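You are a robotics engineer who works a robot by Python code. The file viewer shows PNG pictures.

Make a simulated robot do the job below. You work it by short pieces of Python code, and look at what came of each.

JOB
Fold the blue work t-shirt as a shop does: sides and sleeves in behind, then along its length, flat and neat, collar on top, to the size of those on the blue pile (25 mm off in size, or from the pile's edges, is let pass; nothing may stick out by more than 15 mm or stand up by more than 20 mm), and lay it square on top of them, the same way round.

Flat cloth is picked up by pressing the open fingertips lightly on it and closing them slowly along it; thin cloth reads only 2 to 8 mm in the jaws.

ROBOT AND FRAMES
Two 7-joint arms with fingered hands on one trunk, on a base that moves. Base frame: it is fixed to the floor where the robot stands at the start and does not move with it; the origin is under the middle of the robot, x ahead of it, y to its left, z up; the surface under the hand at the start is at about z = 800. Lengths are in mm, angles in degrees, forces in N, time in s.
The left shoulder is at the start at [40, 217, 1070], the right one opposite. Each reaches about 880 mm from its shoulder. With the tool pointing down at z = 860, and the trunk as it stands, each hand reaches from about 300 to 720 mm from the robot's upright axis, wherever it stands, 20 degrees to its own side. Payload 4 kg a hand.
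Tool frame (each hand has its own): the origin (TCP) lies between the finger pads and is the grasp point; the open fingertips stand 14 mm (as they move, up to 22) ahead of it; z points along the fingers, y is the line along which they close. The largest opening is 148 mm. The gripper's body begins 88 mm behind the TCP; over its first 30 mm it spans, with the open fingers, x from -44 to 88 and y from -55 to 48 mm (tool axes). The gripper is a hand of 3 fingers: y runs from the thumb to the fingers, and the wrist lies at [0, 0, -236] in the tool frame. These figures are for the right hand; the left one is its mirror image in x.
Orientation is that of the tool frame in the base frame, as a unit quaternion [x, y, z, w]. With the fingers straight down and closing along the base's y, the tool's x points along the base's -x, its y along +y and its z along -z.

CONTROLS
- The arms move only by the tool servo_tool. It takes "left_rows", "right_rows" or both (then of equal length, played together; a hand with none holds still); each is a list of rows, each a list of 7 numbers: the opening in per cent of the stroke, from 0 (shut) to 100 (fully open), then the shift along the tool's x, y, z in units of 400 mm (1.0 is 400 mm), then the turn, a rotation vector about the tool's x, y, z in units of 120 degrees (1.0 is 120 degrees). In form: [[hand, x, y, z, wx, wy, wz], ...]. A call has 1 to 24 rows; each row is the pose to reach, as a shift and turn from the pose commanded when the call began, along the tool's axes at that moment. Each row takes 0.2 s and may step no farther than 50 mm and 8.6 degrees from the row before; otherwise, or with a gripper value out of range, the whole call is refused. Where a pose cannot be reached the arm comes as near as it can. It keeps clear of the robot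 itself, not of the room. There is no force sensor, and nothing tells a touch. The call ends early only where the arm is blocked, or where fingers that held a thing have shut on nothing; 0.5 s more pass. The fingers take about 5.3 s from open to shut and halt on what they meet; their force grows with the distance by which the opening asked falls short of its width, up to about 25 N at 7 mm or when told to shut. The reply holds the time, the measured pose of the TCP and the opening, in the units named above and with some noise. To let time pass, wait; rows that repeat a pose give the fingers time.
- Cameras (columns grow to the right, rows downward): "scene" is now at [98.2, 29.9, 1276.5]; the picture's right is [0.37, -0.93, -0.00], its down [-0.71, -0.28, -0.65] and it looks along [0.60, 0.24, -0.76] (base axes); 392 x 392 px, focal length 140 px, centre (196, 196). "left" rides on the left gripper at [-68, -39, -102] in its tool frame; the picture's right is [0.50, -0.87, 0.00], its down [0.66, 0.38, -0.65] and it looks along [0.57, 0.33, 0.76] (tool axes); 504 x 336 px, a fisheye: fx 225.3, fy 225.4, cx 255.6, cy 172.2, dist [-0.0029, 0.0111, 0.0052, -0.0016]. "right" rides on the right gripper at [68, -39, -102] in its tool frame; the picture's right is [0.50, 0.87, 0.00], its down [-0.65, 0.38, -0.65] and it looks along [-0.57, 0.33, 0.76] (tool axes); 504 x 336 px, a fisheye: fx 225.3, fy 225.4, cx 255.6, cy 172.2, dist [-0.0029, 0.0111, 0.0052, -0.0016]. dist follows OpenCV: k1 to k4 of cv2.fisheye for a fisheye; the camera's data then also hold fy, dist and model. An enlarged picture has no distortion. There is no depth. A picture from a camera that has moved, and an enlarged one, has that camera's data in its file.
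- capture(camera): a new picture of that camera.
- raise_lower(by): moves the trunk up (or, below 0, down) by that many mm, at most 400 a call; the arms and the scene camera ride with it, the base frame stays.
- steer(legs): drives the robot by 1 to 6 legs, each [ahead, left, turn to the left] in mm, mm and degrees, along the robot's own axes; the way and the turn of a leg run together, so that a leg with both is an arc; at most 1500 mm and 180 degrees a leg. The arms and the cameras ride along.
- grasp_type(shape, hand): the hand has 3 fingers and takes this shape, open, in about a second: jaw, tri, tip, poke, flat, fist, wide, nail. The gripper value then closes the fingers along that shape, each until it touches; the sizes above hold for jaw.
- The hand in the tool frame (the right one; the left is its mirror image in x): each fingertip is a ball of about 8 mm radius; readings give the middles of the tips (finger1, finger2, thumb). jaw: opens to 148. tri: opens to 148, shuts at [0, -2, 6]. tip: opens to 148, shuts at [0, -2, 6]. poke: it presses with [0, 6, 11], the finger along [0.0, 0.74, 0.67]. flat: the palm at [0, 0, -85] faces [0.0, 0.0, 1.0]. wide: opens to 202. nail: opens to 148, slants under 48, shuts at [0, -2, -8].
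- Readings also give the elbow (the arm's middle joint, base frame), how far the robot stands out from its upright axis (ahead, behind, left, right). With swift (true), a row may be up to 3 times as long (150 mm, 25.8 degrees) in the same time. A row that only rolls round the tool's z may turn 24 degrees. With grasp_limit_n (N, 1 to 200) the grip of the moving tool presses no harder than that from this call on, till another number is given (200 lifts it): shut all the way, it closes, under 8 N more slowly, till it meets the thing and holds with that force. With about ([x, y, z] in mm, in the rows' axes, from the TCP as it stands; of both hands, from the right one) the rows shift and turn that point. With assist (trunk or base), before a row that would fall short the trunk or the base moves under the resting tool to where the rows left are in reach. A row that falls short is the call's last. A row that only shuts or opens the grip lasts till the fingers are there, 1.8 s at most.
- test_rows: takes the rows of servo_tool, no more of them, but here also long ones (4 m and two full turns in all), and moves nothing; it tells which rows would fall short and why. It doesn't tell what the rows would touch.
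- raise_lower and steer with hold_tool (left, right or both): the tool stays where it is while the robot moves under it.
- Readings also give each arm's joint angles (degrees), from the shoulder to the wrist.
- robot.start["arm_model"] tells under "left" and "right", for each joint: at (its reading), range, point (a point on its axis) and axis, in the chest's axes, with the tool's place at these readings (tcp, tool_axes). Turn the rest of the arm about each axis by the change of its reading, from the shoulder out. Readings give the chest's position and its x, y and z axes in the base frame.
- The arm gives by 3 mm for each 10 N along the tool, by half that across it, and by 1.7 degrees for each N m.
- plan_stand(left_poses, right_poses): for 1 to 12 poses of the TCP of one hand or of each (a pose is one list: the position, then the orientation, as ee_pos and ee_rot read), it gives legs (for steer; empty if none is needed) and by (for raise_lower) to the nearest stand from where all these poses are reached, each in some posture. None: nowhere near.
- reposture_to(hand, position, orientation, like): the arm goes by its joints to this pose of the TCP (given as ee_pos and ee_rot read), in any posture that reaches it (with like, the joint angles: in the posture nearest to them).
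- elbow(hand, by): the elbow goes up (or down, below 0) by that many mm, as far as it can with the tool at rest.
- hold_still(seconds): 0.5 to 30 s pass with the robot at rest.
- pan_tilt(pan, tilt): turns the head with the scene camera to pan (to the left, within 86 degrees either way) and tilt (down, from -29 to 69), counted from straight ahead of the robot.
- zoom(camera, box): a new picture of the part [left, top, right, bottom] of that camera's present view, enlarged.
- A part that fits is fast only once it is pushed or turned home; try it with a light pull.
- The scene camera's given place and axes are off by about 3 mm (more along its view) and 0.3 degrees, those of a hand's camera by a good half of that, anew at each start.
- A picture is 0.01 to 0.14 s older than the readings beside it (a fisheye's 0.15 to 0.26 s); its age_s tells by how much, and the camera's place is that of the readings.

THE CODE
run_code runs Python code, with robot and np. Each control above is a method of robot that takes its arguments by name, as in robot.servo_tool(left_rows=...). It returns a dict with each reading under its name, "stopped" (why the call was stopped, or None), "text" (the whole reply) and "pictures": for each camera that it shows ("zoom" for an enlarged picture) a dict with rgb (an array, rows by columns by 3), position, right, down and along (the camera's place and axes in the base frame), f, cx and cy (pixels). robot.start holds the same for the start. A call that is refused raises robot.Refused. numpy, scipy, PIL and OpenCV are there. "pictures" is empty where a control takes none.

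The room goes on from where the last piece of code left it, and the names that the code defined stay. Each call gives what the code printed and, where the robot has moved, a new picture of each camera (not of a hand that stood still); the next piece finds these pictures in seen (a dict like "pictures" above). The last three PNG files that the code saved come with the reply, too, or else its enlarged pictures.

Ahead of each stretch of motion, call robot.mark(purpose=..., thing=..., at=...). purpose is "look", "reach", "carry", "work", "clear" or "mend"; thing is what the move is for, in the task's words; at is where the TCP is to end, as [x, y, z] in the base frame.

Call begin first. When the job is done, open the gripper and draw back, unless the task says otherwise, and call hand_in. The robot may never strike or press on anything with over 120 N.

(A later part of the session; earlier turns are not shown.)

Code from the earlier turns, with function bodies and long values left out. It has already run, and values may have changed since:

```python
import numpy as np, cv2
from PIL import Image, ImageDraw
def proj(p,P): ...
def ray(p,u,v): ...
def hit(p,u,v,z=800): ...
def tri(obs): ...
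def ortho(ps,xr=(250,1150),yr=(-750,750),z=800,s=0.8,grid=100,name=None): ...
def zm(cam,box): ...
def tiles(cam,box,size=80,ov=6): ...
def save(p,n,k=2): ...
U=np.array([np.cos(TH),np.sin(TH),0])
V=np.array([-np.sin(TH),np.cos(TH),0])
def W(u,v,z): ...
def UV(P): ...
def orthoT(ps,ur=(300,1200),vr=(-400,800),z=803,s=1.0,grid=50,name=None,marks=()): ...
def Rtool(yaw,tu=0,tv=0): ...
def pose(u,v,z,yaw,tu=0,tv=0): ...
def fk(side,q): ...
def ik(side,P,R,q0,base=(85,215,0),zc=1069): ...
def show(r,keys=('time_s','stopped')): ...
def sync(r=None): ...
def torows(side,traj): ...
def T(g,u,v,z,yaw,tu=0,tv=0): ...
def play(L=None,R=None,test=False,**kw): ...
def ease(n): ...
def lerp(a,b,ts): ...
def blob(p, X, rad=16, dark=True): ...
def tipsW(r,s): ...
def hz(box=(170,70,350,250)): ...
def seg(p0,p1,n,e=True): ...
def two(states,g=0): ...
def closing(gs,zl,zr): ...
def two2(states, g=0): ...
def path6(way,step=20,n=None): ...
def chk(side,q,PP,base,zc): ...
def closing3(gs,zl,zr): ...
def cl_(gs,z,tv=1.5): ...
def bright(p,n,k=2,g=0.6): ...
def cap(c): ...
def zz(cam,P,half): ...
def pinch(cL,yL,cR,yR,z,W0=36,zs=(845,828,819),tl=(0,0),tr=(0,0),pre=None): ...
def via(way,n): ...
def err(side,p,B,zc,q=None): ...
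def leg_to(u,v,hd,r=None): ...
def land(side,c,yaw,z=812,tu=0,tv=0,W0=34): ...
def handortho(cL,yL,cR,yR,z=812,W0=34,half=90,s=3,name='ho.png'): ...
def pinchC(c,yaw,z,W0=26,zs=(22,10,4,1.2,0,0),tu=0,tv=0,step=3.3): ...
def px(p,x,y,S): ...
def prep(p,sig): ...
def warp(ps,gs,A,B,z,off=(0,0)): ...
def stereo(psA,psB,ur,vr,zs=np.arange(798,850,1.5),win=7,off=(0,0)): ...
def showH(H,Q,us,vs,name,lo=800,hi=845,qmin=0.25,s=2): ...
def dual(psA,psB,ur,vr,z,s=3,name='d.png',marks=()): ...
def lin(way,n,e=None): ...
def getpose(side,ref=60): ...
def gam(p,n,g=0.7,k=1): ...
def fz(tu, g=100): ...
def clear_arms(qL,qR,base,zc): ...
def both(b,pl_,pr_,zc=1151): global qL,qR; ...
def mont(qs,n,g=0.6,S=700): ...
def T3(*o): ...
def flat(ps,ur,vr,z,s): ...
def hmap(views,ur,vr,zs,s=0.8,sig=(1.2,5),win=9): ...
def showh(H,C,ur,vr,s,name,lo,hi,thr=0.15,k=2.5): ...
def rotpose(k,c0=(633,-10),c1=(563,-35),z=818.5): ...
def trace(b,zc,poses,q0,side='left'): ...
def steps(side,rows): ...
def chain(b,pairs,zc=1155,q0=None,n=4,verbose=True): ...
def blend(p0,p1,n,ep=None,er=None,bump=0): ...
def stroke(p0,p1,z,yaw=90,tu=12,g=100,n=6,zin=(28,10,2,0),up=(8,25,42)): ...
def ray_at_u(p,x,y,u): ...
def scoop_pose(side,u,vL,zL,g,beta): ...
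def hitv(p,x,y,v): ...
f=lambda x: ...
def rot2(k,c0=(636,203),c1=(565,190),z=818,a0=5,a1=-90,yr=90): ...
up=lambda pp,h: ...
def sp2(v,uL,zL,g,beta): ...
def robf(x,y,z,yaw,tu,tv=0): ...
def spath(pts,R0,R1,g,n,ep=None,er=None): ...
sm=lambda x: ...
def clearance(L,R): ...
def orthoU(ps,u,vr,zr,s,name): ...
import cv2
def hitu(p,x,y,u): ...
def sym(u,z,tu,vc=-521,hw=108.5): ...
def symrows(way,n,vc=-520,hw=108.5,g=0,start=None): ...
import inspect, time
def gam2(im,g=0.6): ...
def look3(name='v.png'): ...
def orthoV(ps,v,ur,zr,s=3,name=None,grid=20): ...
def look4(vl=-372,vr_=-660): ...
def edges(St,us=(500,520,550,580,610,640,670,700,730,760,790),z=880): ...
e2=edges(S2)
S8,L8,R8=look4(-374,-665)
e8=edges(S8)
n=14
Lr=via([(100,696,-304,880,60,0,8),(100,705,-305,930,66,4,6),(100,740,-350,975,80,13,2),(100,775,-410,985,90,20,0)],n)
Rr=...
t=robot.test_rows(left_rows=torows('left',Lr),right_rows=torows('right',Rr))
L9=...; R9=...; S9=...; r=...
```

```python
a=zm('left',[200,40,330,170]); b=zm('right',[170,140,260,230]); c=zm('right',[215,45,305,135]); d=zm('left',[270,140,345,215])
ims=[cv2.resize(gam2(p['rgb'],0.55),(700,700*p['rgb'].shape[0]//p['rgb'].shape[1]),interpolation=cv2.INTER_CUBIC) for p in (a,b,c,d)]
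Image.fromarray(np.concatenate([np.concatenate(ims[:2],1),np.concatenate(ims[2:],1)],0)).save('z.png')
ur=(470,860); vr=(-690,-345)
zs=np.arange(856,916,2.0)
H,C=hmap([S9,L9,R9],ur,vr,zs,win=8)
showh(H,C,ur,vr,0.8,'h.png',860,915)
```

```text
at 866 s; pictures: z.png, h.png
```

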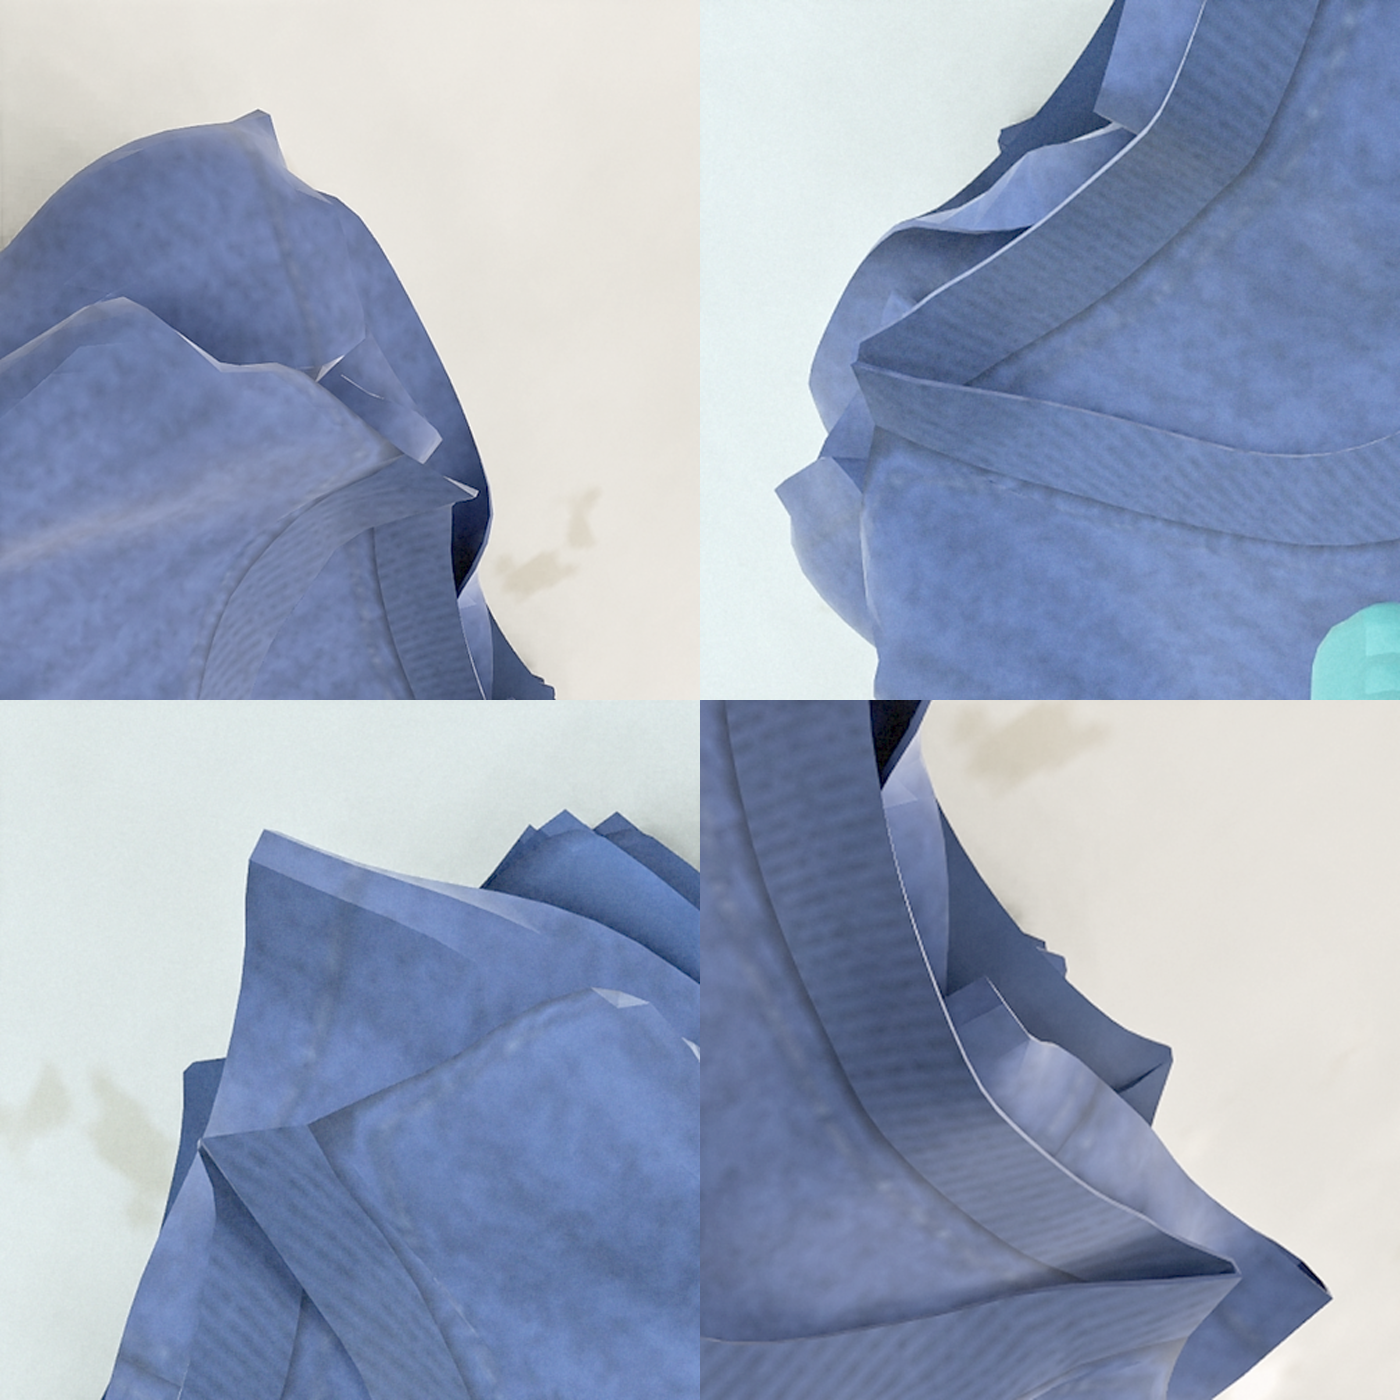

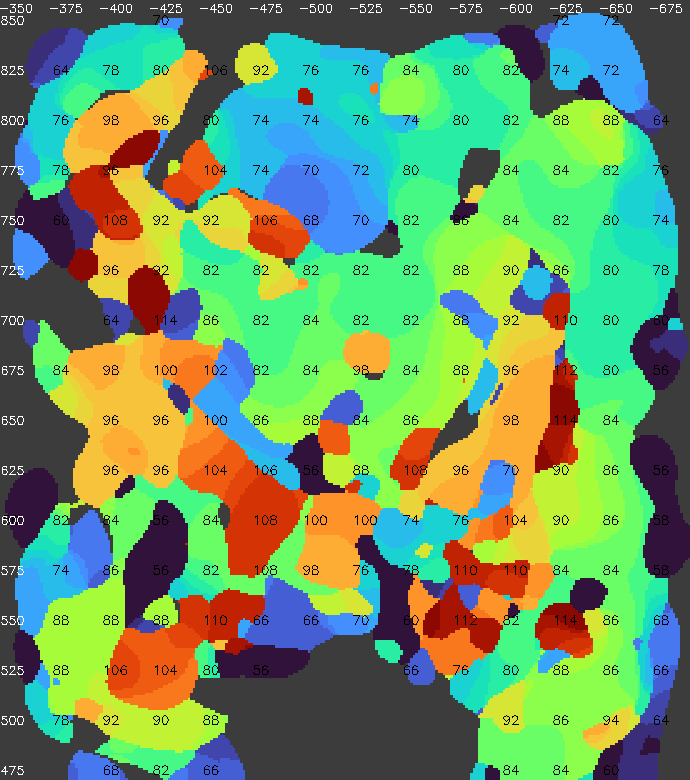

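```python
def warpH(ps,ur,vr,Hs,s):
    us=ur[1]-np.arange(Hs.shape[0])/s; vs=vr[1]-np.arange(Hs.shape[1])/s
    A,B=np.meshgrid(us,vs,indexing='ij'); P=A[...,None]*U+B[...,None]*V+Hs[...,None]*np.array([0,0,1.])
    F=np.zeros(A.shape,np.float32); M=np.zeros(A.shape,np.float32)
    for p in ps:
        if 'hp' not in p:
            im=p['rgb'].astype(np.float32); blue=((im[...,2]>1.25*im[...,1])).astype(np.uint8)
            p['blue']=cv2.erode(blue,np.ones((5,5),np.uint8)).astype(np.float32); p['hp']=cv2.GaussianBlur(np.log(im.mean(2)+5),(0,0),1.0)
        uv=(proj(p,P)-0.5).astype(np.float32); h,w=p['rgb'].shape[:2]
        m=(uv[...,0]>=3)&(uv[...,0]<=w-4)&(uv[...,1]>=3)&(uv[...,1]<=h-4)&(((P-np.array(p['position']))@np.array(p['along']))>0)
        if m.sum()<50: continue
        g=cv2.remap(p['hp'],uv[...,0],uv[...,1],cv2.INTER_LINEAR); w_=cv2.remap(p['blue'],uv[...,0],uv[...,1],cv2.INTER_NEAREST)*m
        G=lambda x,sg: cv2.GaussianBlur(x.astype(np.float32),(0,0),sg)
        d=(G(g*w_,1.0*s)/np.maximum(G(w_,1.0*s),1e-3)-G(g*w_,3.5*s)/np.maximum(G(w_,3.5*s),1e-3))*w_
        F+=d; M+=w_
    d=F/np.maximum(M,1); w=(M>0).astype(np.float32)
    d=d/np.sqrt(cv2.GaussianBlur(d*d,(0,0),4*s)+1e-5)
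    return d*w,w
def sgm(cost,P1=0.02,P2=0.6):
    tot=np.zeros_like(cost); nz=cost.shape[0]; pen=np.minimum(P1*np.abs(np.arange(nz)[:,None]-np.arange(nz)[None])**1.5,P2)
    for ax in (1,2):
        c=np.moveaxis(cost,ax,0)
        for dr in (1,-1):
            cc=c[::dr]; out=np.zeros_like(cc); prev=cc[0].copy(); out[0]=prev
            for i in range(1,len(cc)):
                m=(prev[None]+pen[:,:,None]).min(1); prev=cc[i]+m-m.min(0); out[i]=prev
            tot+=np.moveaxis(out[::dr],0,ax)
    return tot
def hmap2(views,ur,vr,H0,dz,s=1.0,win=4,k=3,P1=0.08,P2=3):
    sc=[];ns=[]
    for z in dz:
        FM=[warpH(ps,ur,vr,H0+z,s) for ps in views]; tot=0;n=0
        for i in range(len(FM)):
            for j in range(i):
                w=FM[i][1]*FM[j][1]; tot=tot+cv2.GaussianBlur(FM[i][0]*FM[j][0]*w,(0,0),win*s); n=n+cv2.GaussianBlur(w,(0,0),win*s)
        sc.append((tot/np.sqrt(np.maximum(n,0.6)))[::k,::k])
    sc=np.array(sc); idx=sgm(-sc,P1,P2).argmin(0)
    D=np.array(dz)[idx]; Cn=np.take_along_axis(sc,idx[None],0)[0]
    up=lambda x: cv2.resize(x.astype(np.float32),H0.shape[::-1],interpolation=cv2.INTER_LINEAR)
    return H0+up(D),up(cv2.GaussianBlur(Cn.astype(np.float32),(0,0),1.5))
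t0=time.time()
ur=(475,850); vr=(-680,-355); s=1.0
H0=np.full((375,325),888.,np.float32)
H1,C1=hmap2([S9,L9,R9,L8,R8],ur,vr,H0,np.arange(-26,27,2.0))
print(time.time()-t0)
showh(H1,C1,ur,vr,1.0,'h.png',860,915,thr=0.1,k=2.4)
```

```text
9.698338985443115
at 866 s; pictures: h.png
```

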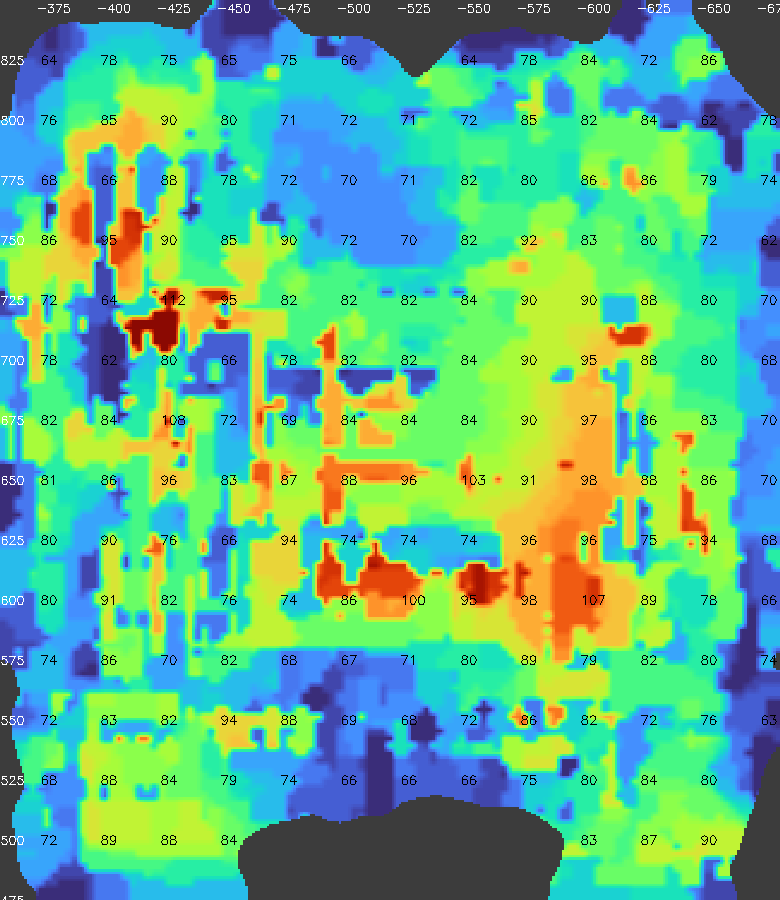

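```python
robot.mark(purpose='reach',thing='jutting hem of the blue work t-shirt',at=[float(x) for x in W(852,-435,876)])
r=robot.grasp_type(shape='poke',hand='left'); show(r)
r=robot.grasp_type(shape='poke',hand='right'); show(r)
print(r['text'])
```

```text
t 867.6 stopped None base [  74.4 -519.5] -4.7 chest z 1136.8
left uvz [ 776.2 -410.3  985.7] w 0.0 tips [[-15.0, 9.0, -31.3], [14.7, 9.7, -30.7], [0.2, 3.4, 4.7]] q [107.2, 13.3, -113.4, 58.6, -102.5, 80.5, 21.0]
right uvz [ 775.  -620.8  985.1] w 147.9 tips [[71.3, 41.0, 5.5], [-70.2, 40.3, 5.8], [-0.6, -82.7, 6.3]] q [107.5, 10.8, -114.7, 57.6, -100.8, 79.5, 22.2]
t 869.2 stopped None base [  74.4 -519.5] -4.7 chest z 1136.8
left uvz [ 776.1 -410.3  985.7] w 0.0 tips [[-16.9, 9.2, -32.5], [16.9, 9.2, -31.5], [-0.3, 0.2, 5.8]] q [107.2, 13.3, -113.4, 58.6, -102.5, 80.5, 21.0]
right uvz [ 775.1 -620.9  985.2] w 0.0 tips [[14.5, 8.0, -31.1], [-15.1, 9.2, -31.3], [-0.5, 4.2, 5.2]] q [107.5, 10.8, -114.7, 57.6, -100.8, 79.5, 22.2]
time_s: 869.2
left_ee_pos: [739.9, -472.5, 985.7]
left_ee_rot: [-0.667, 0.725, -0.126, 0.117]
left_gripper_width: 0.0
left_shape: poke
left_fingertips: [[-16.9, 9.2, -32.5], [16.9, 9.2, -31.5], [-0.3, 0.2, 5.8]]
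left_joint angles: [107.2, 13.3, -113.4, 58.6, -102.5, 80.5, 21.0]
left_elbow: [439.0, -288.0, 1233.0]
right_ee_pos: [721.6, -682.3, 985.2]
right_ee_rot: [-0.668, 0.724, -0.128, 0.118]
right_gripper_width: 0.0
right_shape: poke
right_fingertips: [[14.5, 8.0, -31.1], [-15.1, 9.2, -31.3], [-0.5, 4.2, 5.2]]
right_joint angles: [107.5, 10.8, -114.7, 57.6, -100.8, 79.5, 22.2]
right_elbow: [395.0, -818.0, 1235.0]
trunk travel left (down, up): [-308.0, 198.0]
robot x, y, heading: [31.6, -523.9, -4.7]
stands out: [730.0, 280.0, 350.0, 340.0]
chest position: [34.2, -528.1, 1136.8]
chest axes: [[0.9964, -0.0846, -0.0058], [0.0846, 0.9964, -0.0001], [0.0058, -0.0004, 1.0]]
head pan, tilt: [-0.1, 44.9]
at 869 s; pictures: scene, right, left
```

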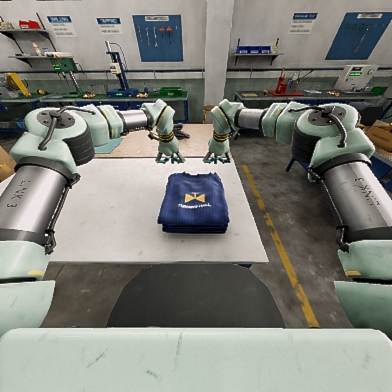

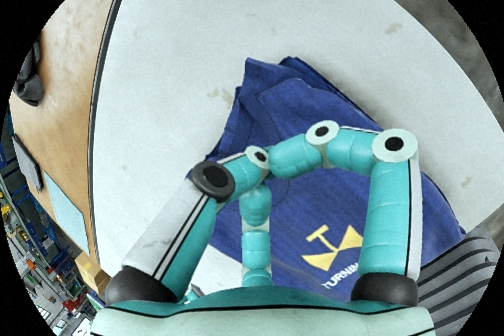

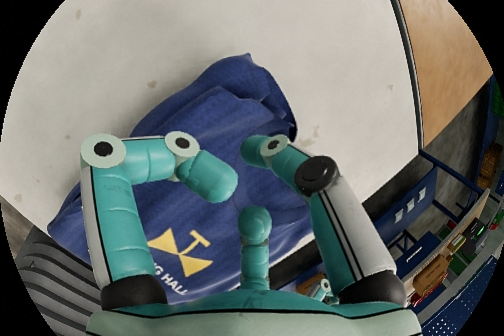

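```python
def tcp_for(tip,yaw,tu,tv,off=(0,-82,6)):
    P=W(*tip)-Rtool(yaw,tu,tv).apply(off); return [float(x) for x in UV(P)]
def tips_at(p):
    Rm=Rtool(*p[3:]); return np.round([UV(W(*p[:3])+Rm.apply(o)) for o in ((71,41,6),(-71,41,6),(0,-82,6))])
oL=(25,17,0); oR=(152,17,0)
pL=lambda u,v,z: tuple(tcp_for((u,v,z),*oL))+oL
pR=lambda u,v,z: tuple(tcp_for((u,v,z),*oR))+oR
for p in (pL(855,-428,870),pL(828,-428,870),pR(854,-638,873),pR(822,-638,873)): print(np.round(p),tips_at(p).tolist())
chain((74.4,-519.5,0),[((775,-410,985,90,20,0),(775,-622,985,90,20,0)),(pL(850,-425,950),pR(850,-640,950)),(pL(856,-428,870),pR(855,-638,873)),(pL(828,-428,870),pR(822,-638,873))],zc=1136)
```

```text
[ 820. -354.  866.   25.   17.    0.] [[744.0, -347.0, 836.0], [867.0, -287.0, 874.0], [855.0, -428.0, 870.0]]
[ 793. -354.  866.   25.   17.    0.] [[717.0, -347.0, 836.0], [840.0, -287.0, 874.0], [828.0, -428.0, 870.0]]
[ 815. -710.  867.  152.   17.    0.] [[859.0, -780.0, 874.0], [739.0, -713.0, 838.0], [854.0, -638.0, 873.0]]
[ 783. -710.  867.  152.   17.    0.] [[827.0, -780.0, 874.0], [707.0, -713.0, 838.0], [822.0, -638.0, 873.0]]
(74.4, -519.5, 0) [ 775 -410  985] [ 106.   13. -113.   59. -103.   80.   22.] 0.0 [ 107.   12. -115.   58. -101.   79.   22.] 0.0 clear 212
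(74.4, -519.5, 0) [ 815. -351.  946.] [  99.    9. -115.   35.  -96.   82.  -64.] 0.0 [ 100.   13. -116.   39.  -95.   80.  -61.] 0.0 clear 362
(74.4, -519.5, 0) [ 821. -354.  866.] [  90.    7. -114.   28.  -96.   75.  -65.] 0.0 [  92.   11. -115.   34.  -95.   73.  -60.] 0.0 clear 357
(74.4, -519.5, 0) [ 793. -354.  866.] [  94.   14. -115.   49. -100.   71.  -50.] 0.0 [  96.   19. -117.   55.  -99.   70.  -45.] 0.0 clear 357
at 869 s; pictures: none, as the robot has not moved
```

```python
r=robot.grasp_type(shape='jaw',hand='left'); r=robot.grasp_type(shape='jaw',hand='right'); show(r)
robot.mark(purpose='reach',thing='jutting hem of the blue work t-shirt',at=[float(x) for x in W(*pL(857,-428,870)[:3])])
n=16
Lr=via([(100,775,-410,985,90,20,0),(100,797,-378,975,55,19,0),(100,)+pL(857,-424,940)[:3]+(28,17,0),(100,)+pL(859,-426,900),(100,)+pL(857,-428,870)],n)
Rr=via([(100,775,-622,985,90,20,0),(100,795,-672,975,123,19,0),(100,)+pR(856,-641,940)[:3]+(149,17,0),(100,)+pR(858,-639,902),(100,)+pR(856,-638,873)],n)
print(steps('left',Lr),steps('right',Rr))
if max(steps('left',Lr)[1],steps('right',Rr)[1])>8.5:
    n=20
    Lr=via([(100,775,-410,985,90,20,0),(100,797,-378,975,55,19,0),(100,)+pL(857,-424,940)[:3]+(28,17,0),(100,)+pL(859,-426,900),(100,)+pL(857,-428,870)],n)
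    Rr=via([(100,775,-622,985,90,20,0),(100,795,-672,975,123,19,0),(100,)+pR(856,-641,940)[:3]+(149,17,0),(100,)+pR(858,-639,902),(100,)+pR(856,-638,873)],n)
    print(steps('left',Lr),steps('right',Rr))
t=robot.test_rows(left_rows=torows('left',Lr),right_rows=torows('right',Rr)); print(t['text'].split('\n')[0])
if 'every row is in reach' in t['text']:
    r=play(Lr,Rr); print(np.round(tipsW(r,'left')),np.round(tipsW(r,'right')))
```

```text
t 871.0 stopped None base [  74.4 -519.5] -4.7 chest z 1136.8
left uvz [ 776.2 -410.3  985.7] w 147.4 tips [[-71.1, 41.1, 5.9], [71.4, 40.3, 6.8], [-0.2, -82.1, 6.2]] q [107.2, 13.3, -113.4, 58.6, -102.5, 80.5, 21.0]
right uvz [ 775.1 -620.8  985.1] w 146.6 tips [[69.1, 39.7, 5.8], [-69.5, 39.6, 7.0], [0.0, -79.3, 7.2]] q [107.5, 10.8, -114.7, 57.6, -100.8, 79.5, 22.2]
[14.3  8.4] [16.5  7.4]
every row is in reach
t 875.7 stopped None base [  74.4 -519.5] -4.7 chest z 1136.8
left uvz [ 827.7 -355.   865.7] w 147.4 tips [[-71.1, 41.1, 5.9], [71.4, 40.3, 6.8], [-0.2, -82.1, 6.2]] q [89.5, 3.3, -113.3, 18.4, -94.0, 77.5, -71.9]
right uvz [ 817.4 -710.   867.7] w 147.7 tips [[71.0, 41.1, 5.8], [-70.2, 41.0, 6.1], [-0.5, -82.1, 5.5]] q [92.4, 9.8, -115.2, 32.5, -94.7, 74.3, -60.7]
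TEXT ["left joints allow a turn about the tool's z of: [100.0, -250.0]", "right joints allow a turn about the tool's z of: [230.0, -110.0]"]
[[ 875. -288.  873.]
 [ 751. -349.  836.]
 [ 863. -429.  870.]] [[ 860. -780.  875.]
 [ 741. -713.  838.]
 [ 856. -637.  874.]]
at 876 s; pictures: scene, right, left
```

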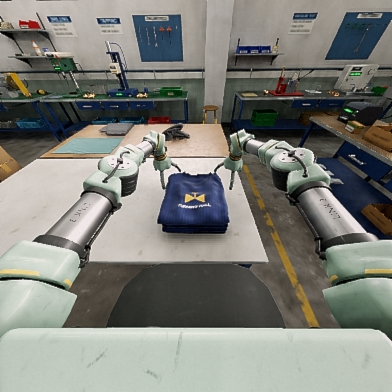

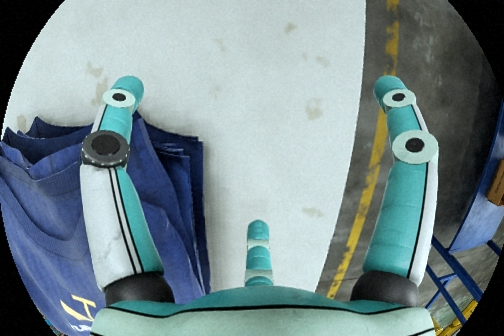

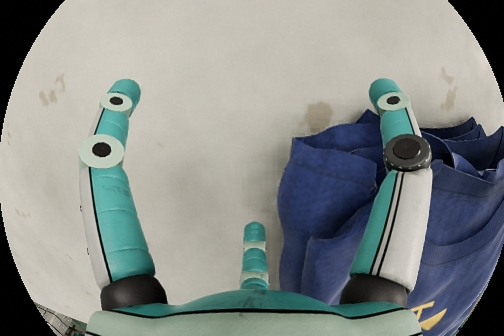

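```python
L10=tiles('left',[270,70,504,336],90); R10=tiles('right',[0,70,234,336],90)
print(UV(np.array(L10[0]['position'])),UV(np.array(R10[0]['position'])))
orthoT(L10,(740,880),(-640,-350),868,4.5,25,'a.png'); orthoT(R10,(740,880),(-700,-410),868,4.5,25,'b.png')
im=np.concatenate([np.array(Image.open('a.png')),np.array(Image.open('b.png'))],0)
Image.fromarray(gam2(im,0.6)).save('ab.png')
a=zm('left',[330,70,504,230]); b=zm('right',[0,70,174,230])
ims=[cv2.resize(gam2(p['rgb'],0.55),(800,800*p['rgb'].shape[0]//p['rgb'].shape[1]),interpolation=cv2.INTER_CUBIC) for p in (a,b)]
Image.fromarray(np.concatenate(ims,1)).save('z.png')
import os
os.remove('a.png'); os.remove('b.png')
```

```text
[ 872.7 -361.3  986.2] [ 862.9 -708.9  988.9]
at 876 s; pictures: ab.png, z.png
```

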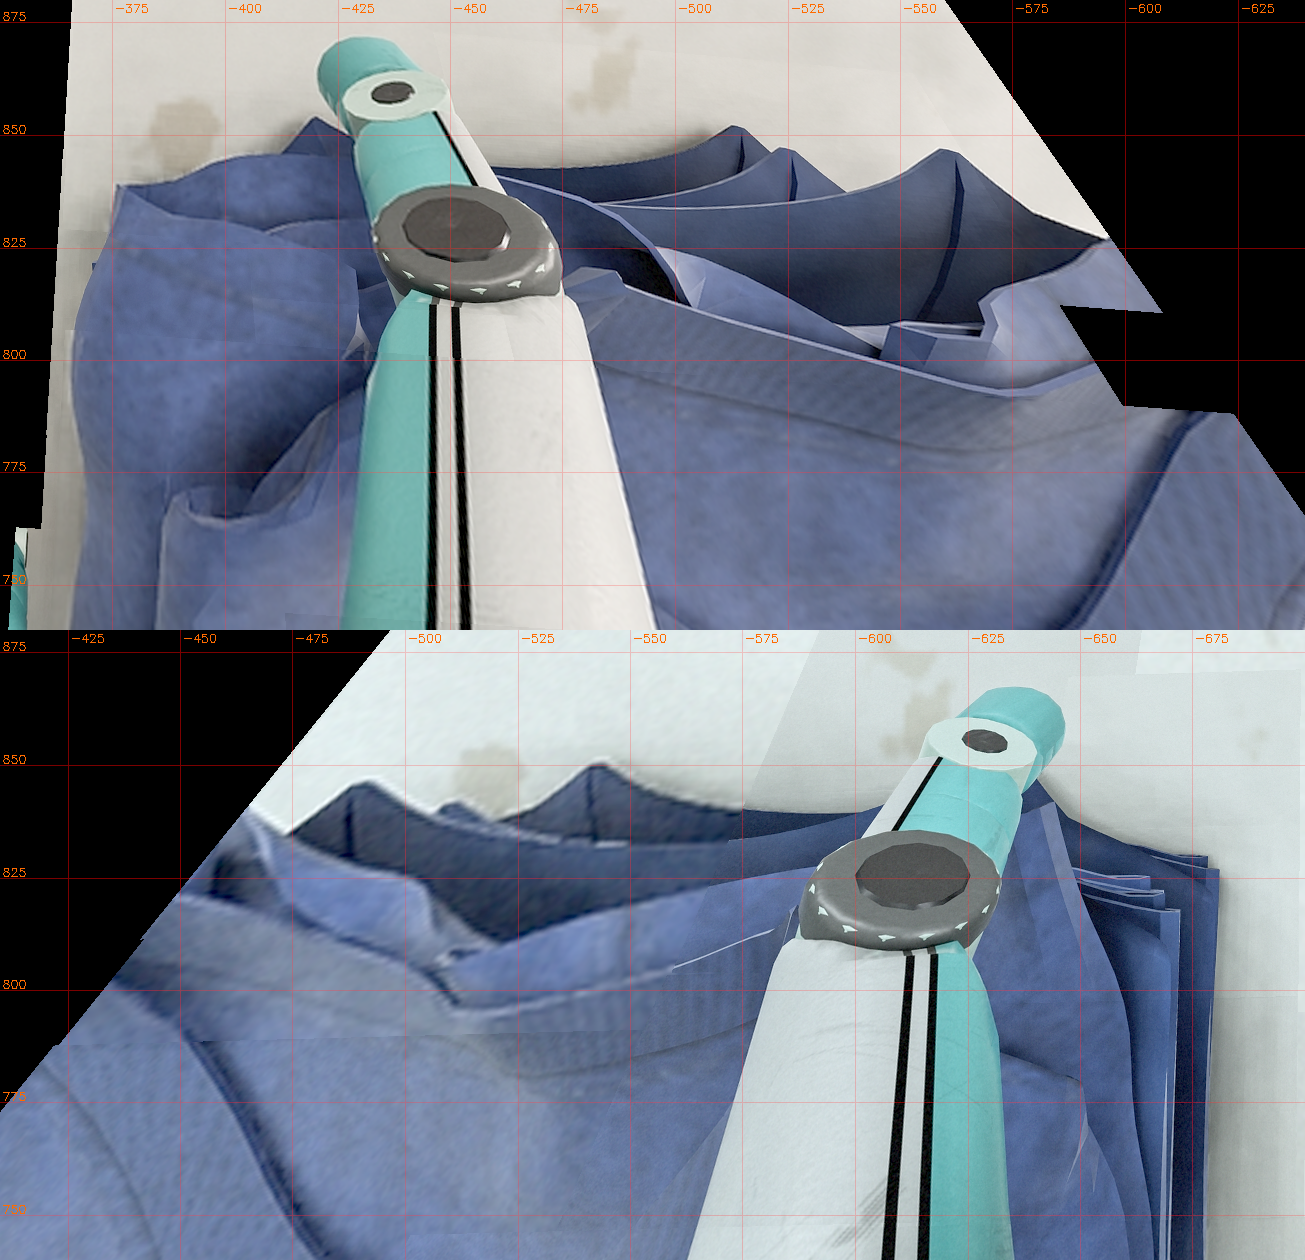

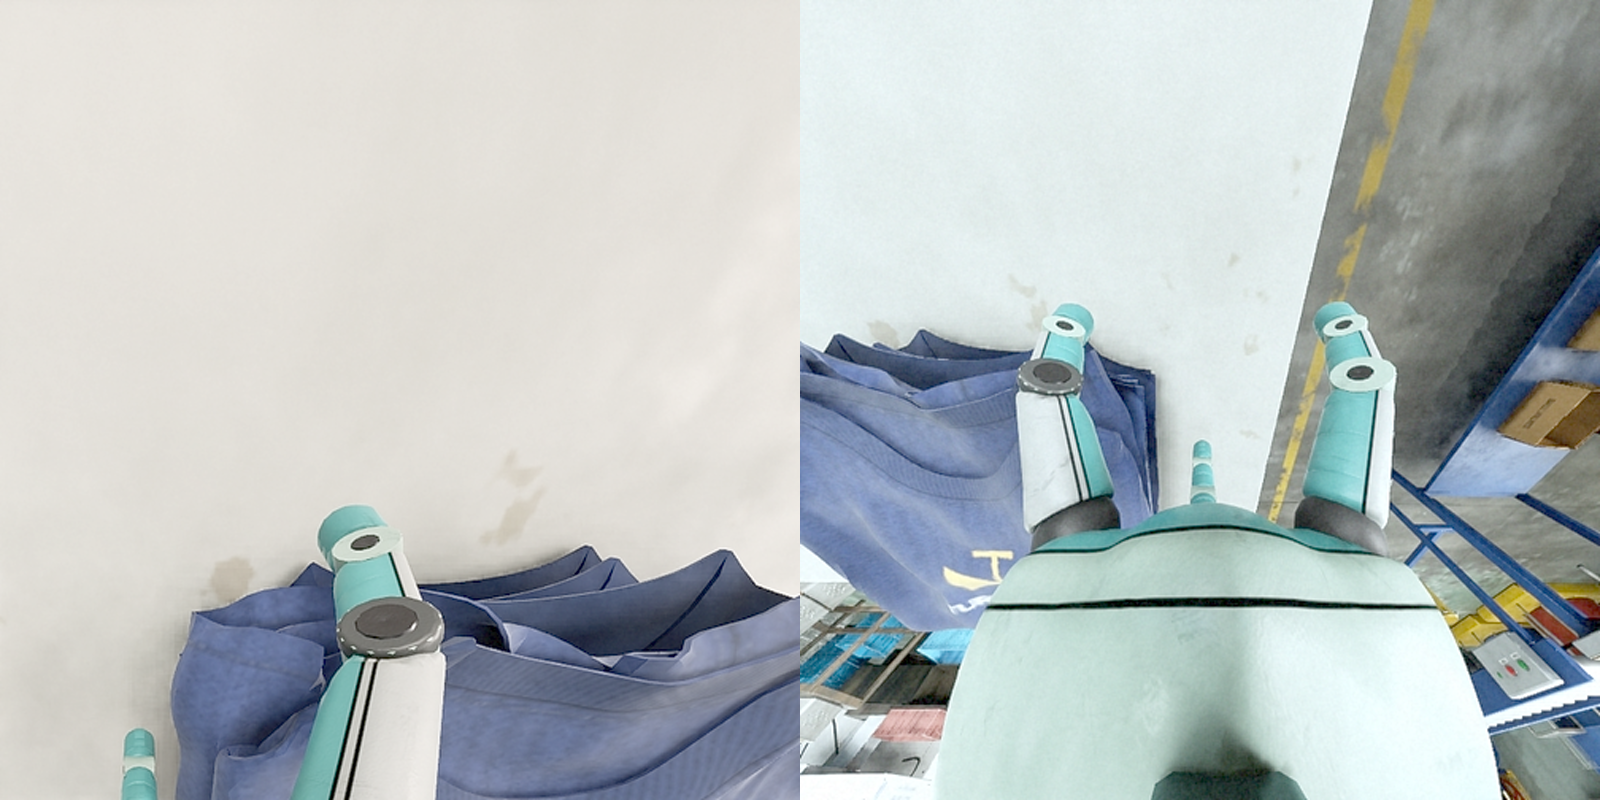

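```python
robot.mark(purpose='work',thing='blue work t-shirt: ease the jutting hem back in',at=[float(x) for x in W(*pL(843,-428,862)[:3])])
n=9
Lr=lin([(100,)+pL(857,-428,870),(100,)+pL(854,-428,862),(100,)+pL(849,-428,861.5),(100,)+pL(842,-428,861.5)],n)
Rr=lin([(100,)+pR(856,-638,873),(100,)+pR(849,-638,872),(100,)+pR(842,-638,872),(100,)+pR(835,-638,872)],n)
r=play(Lr,Rr); print(np.round(tipsW(r,'left')),np.round(tipsW(r,'right')))
def lookfar():
    Lx=tiles('left',[270,70,504,336],90); Rx=tiles('right',[0,70,234,336],90)
    print(UV(np.array(Lx[0]['position'])),UV(np.array(Rx[0]['position'])))
    orthoT(Lx,(740,880),(-640,-350),860,4.5,25,'a.png'); orthoT(Rx,(740,880),(-700,-410),868,4.5,25,'b.png')
    im=np.concatenate([np.array(Image.open('a.png')),np.array(Image.open('b.png'))],0)
    os.remove('a.png'); os.remove('b.png')
    Image.fromarray(gam2(im,0.6)).save('ab.png')
    St=tiles('scene',[140,160,250,245],64)
    orthoT(St,(430,880),(-720,-310),880,2.0,25,'v2.png')
    Image.fromarray(gam2(np.array(Image.open('v2.png')),0.65)).save('v2.png')
    return St,Lx,Rx
S11,L11,R11=lookfar()
```

```text
t 878.6 stopped None base [  74.4 -519.5] -4.7 chest z 1136.8
left uvz [ 808.4 -354.7  857.3] w 147.4 tips [[-71.1, 41.1, 5.9], [71.4, 40.3, 6.8], [-0.2, -82.1, 6.2]] q [92.6, 11.7, -114.8, 40.1, -97.5, 71.9, -56.1]
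right uvz [ 797.1 -710.   865.9] w 147.7 tips [[71.0, 41.1, 5.8], [-70.2, 41.0, 6.1], [-0.5, -82.1, 5.5]] q [95.0, 15.4, -116.4, 47.2, -97.6, 71.1, -50.2]
TEXT ["left joints allow a turn about the tool's z of: [110.0, -230.0]", "right joints allow a turn about the tool's z of: [220.0, -120.0]"]
[[ 855. -287.  865.]
 [ 732. -349.  827.]
 [ 844. -429.  862.]] [[ 840. -780.  873.]
 [ 721. -713.  837.]
 [ 835. -637.  872.]]
[ 853.2 -360.3  977.9] [ 842.5 -708.7  987.1]
at 879 s; pictures: scene, right, left, ab.png, v2.png
```

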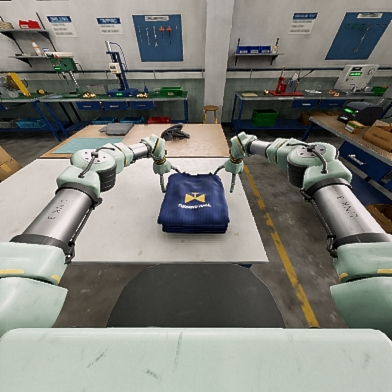

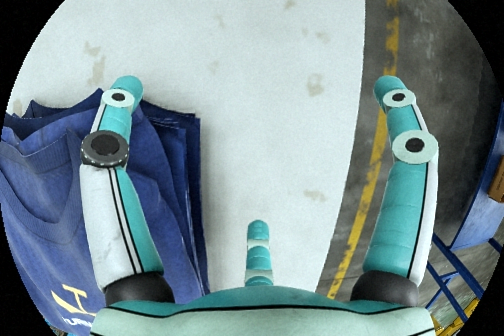

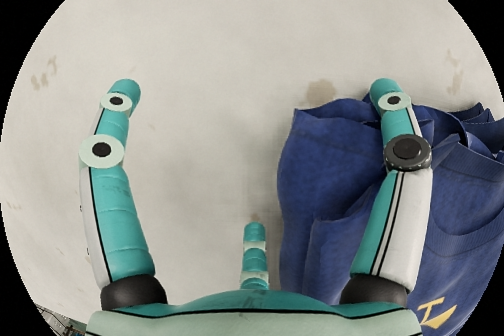

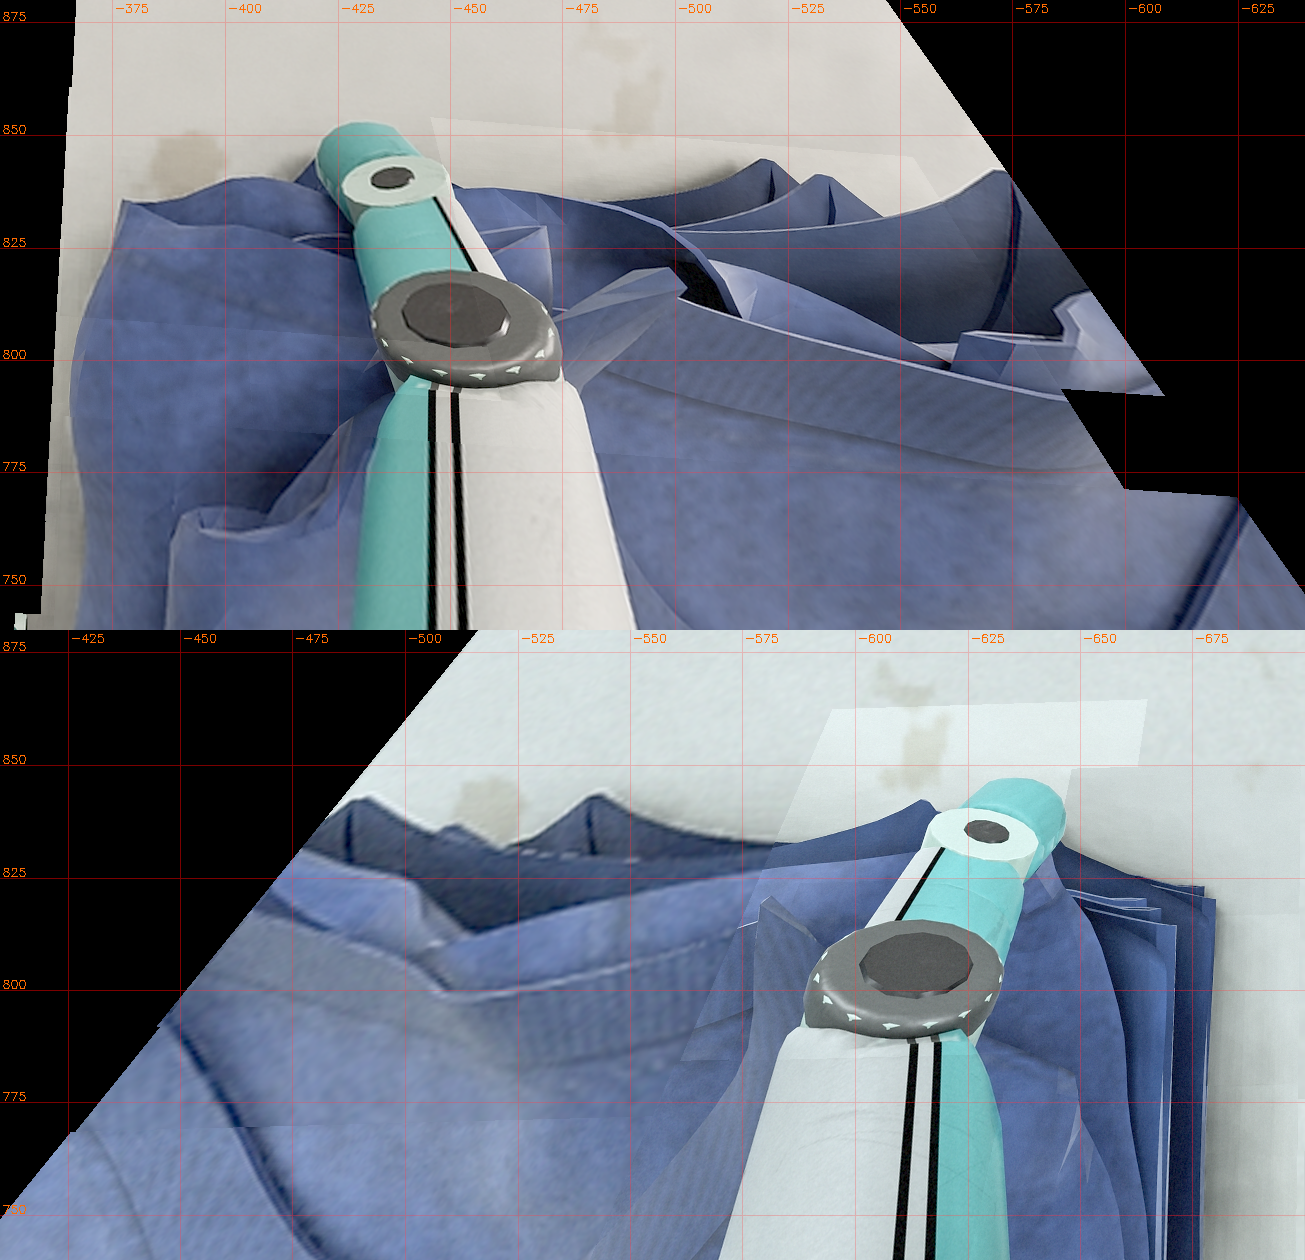

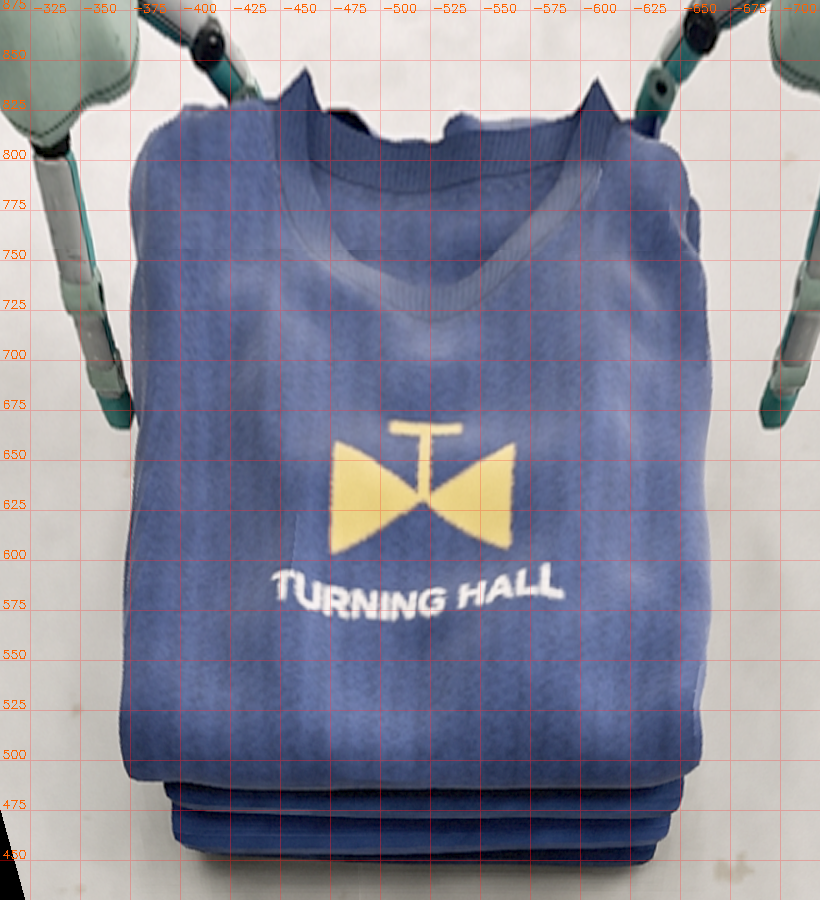

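```python
n=7
Lr=lin([(100,)+pL(842,-428,861.5),(100,)+pL(830,-428,862.5)],n)
Rr=lin([(100,)+pR(835,-638,872),(100,)+pR(819,-638,871)],n)
r=play(Lr,Rr); print(np.round(tipsW(r,'left')),np.round(tipsW(r,'right')))
S12,L12,R12=lookfar()
```

```text
t 880.6 stopped None base [  74.4 -519.5] -4.7 chest z 1136.8
left uvz [ 795.  -354.   858.6] w 147.4 tips [[-71.1, 41.1, 5.9], [71.4, 40.3, 6.8], [-0.2, -82.1, 6.2]] q [94.3, 14.8, -115.6, 48.5, -99.3, 70.6, -50.3]
right uvz [ 780.5 -709.7  865.6] w 147.7 tips [[71.0, 41.1, 5.8], [-70.2, 41.0, 6.1], [-0.5, -82.1, 5.5]] q [96.7, 18.5, -117.2, 55.8, -99.8, 69.6, -43.9]
TEXT ["left joints allow a turn about the tool's z of: [120.0, -230.0]", "right joints allow a turn about the tool's z of: [220.0, -120.0]"]
[[ 842. -286.  866.]
 [ 719. -348.  828.]
 [ 830. -428.  863.]] [[ 823. -779.  872.]
 [ 704. -713.  836.]
 [ 819. -637.  871.]]
[ 839.8 -359.7  979.2] [ 825.8 -708.6  987. ]
at 881 s; pictures: scene, right, left, ab.png, v2.png
```

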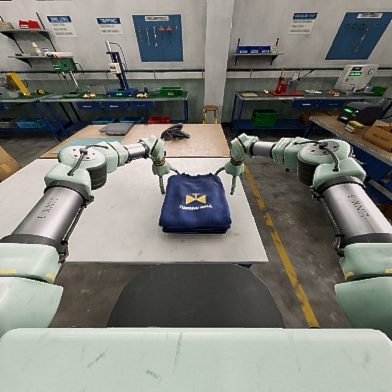

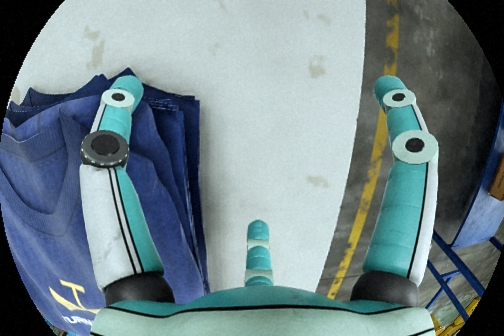

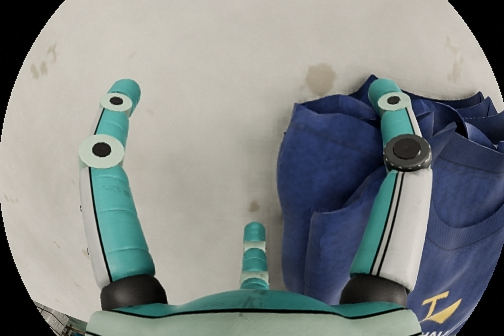

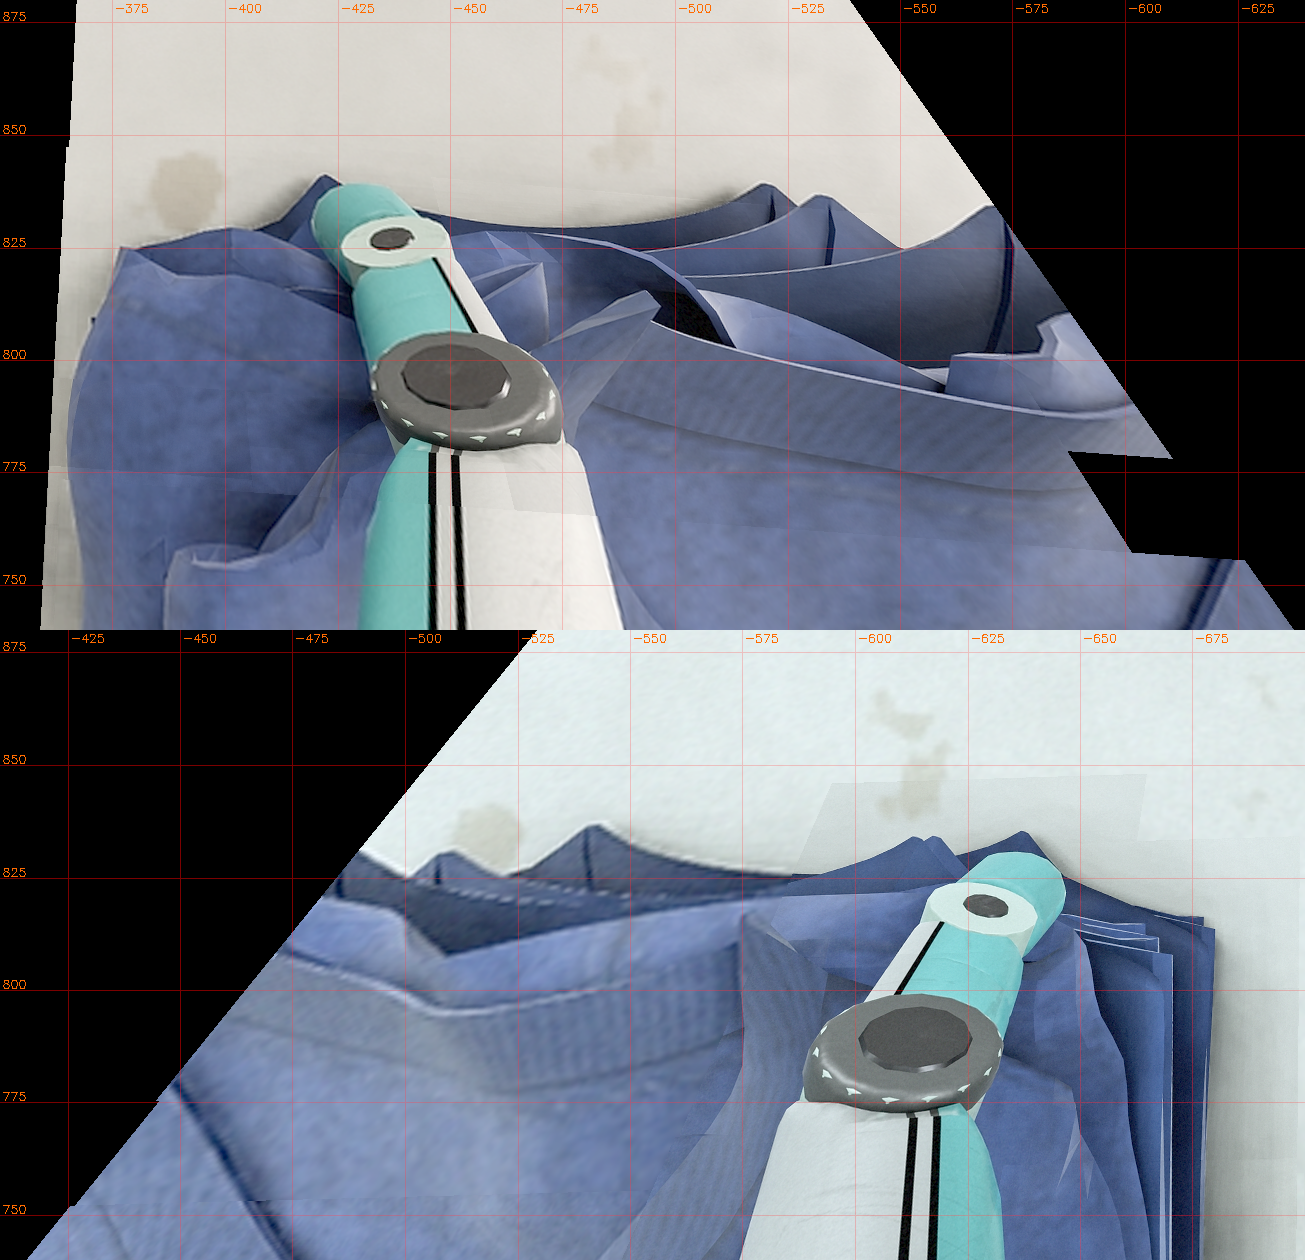

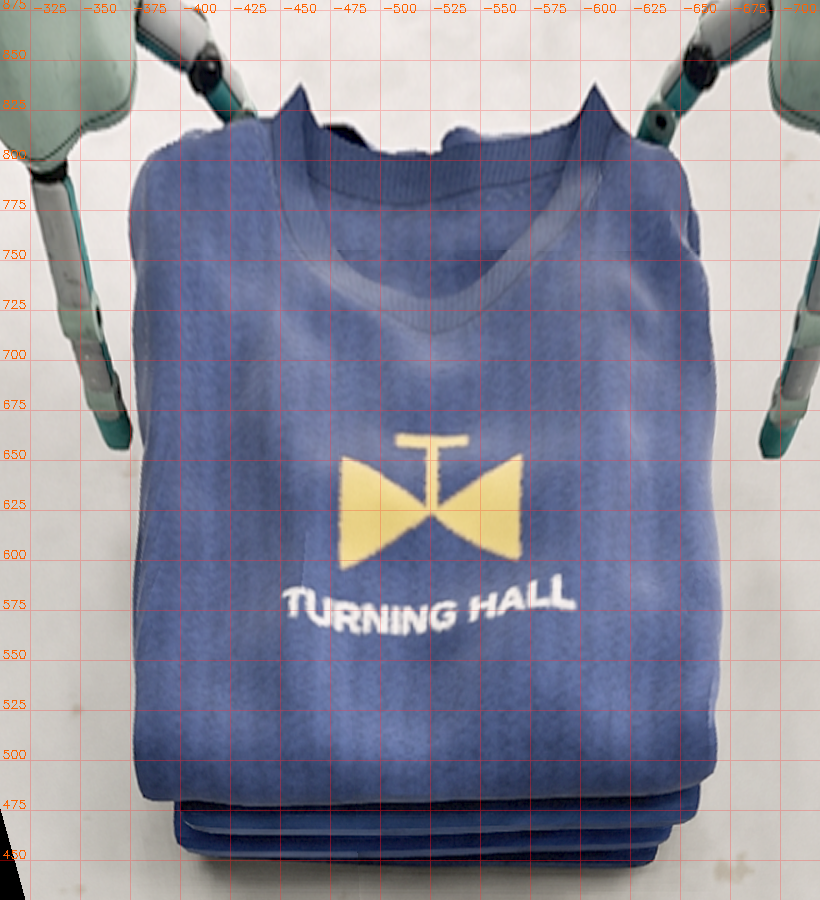

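```python
n=16
Lr=lin([(100,)+pL(830,-428,862.5),(100,)+pL(831,-428,870.5),(100,)+pL(822,-428,871),(100,)+pL(821,-428,871.5),(100,)+pL(835,-428,877),(100,)+pL(850,-428,895)],n)
Rr=lin([(100,)+pR(819,-638,871),(100,)+pR(817,-638,871.5),(100,)+pR(815,-638,872),(100,)+pR(816,-638,875),(100,)+pR(828,-638,885),(100,)+pR(848,-639,900)],n)
r=play(Lr,Rr); print(np.round(tipsW(r,'left')),np.round(tipsW(r,'right')))
S13,L13,R13=lookfar()
```

```text
t 885.2 stopped None base [  74.4 -519.5] -4.7 chest z 1136.8
left uvz [ 816.3 -353.8  891.2] w 147.7 tips [[-71.1, 41.1, 5.9], [71.4, 40.3, 6.8], [-0.2, -82.1, 6.2]] q [94.8, 9.8, -114.6, 35.1, -96.1, 76.4, -61.9]
right uvz [ 809.8 -710.4  894.5] w 147.7 tips [[71.0, 41.1, 5.8], [-70.2, 41.0, 6.1], [-0.5, -82.1, 5.5]] q [96.2, 12.6, -115.8, 39.8, -95.6, 75.4, -57.2]
TEXT ["left joints allow a turn about the tool's z of: [110.0, -230.0]", "right joints allow a turn about the tool's z of: [230.0, -110.0]"]
[[ 863. -287.  899.]
 [ 740. -347.  861.]
 [ 851. -428.  896.]] [[ 853. -780.  901.]
 [ 734. -713.  865.]
 [ 848. -638.  900.]]
[ 861.4 -360.  1011.7] [ 855.3 -709.3 1015.9]
at 885 s; pictures: scene, right, left, ab.png, v2.png
```

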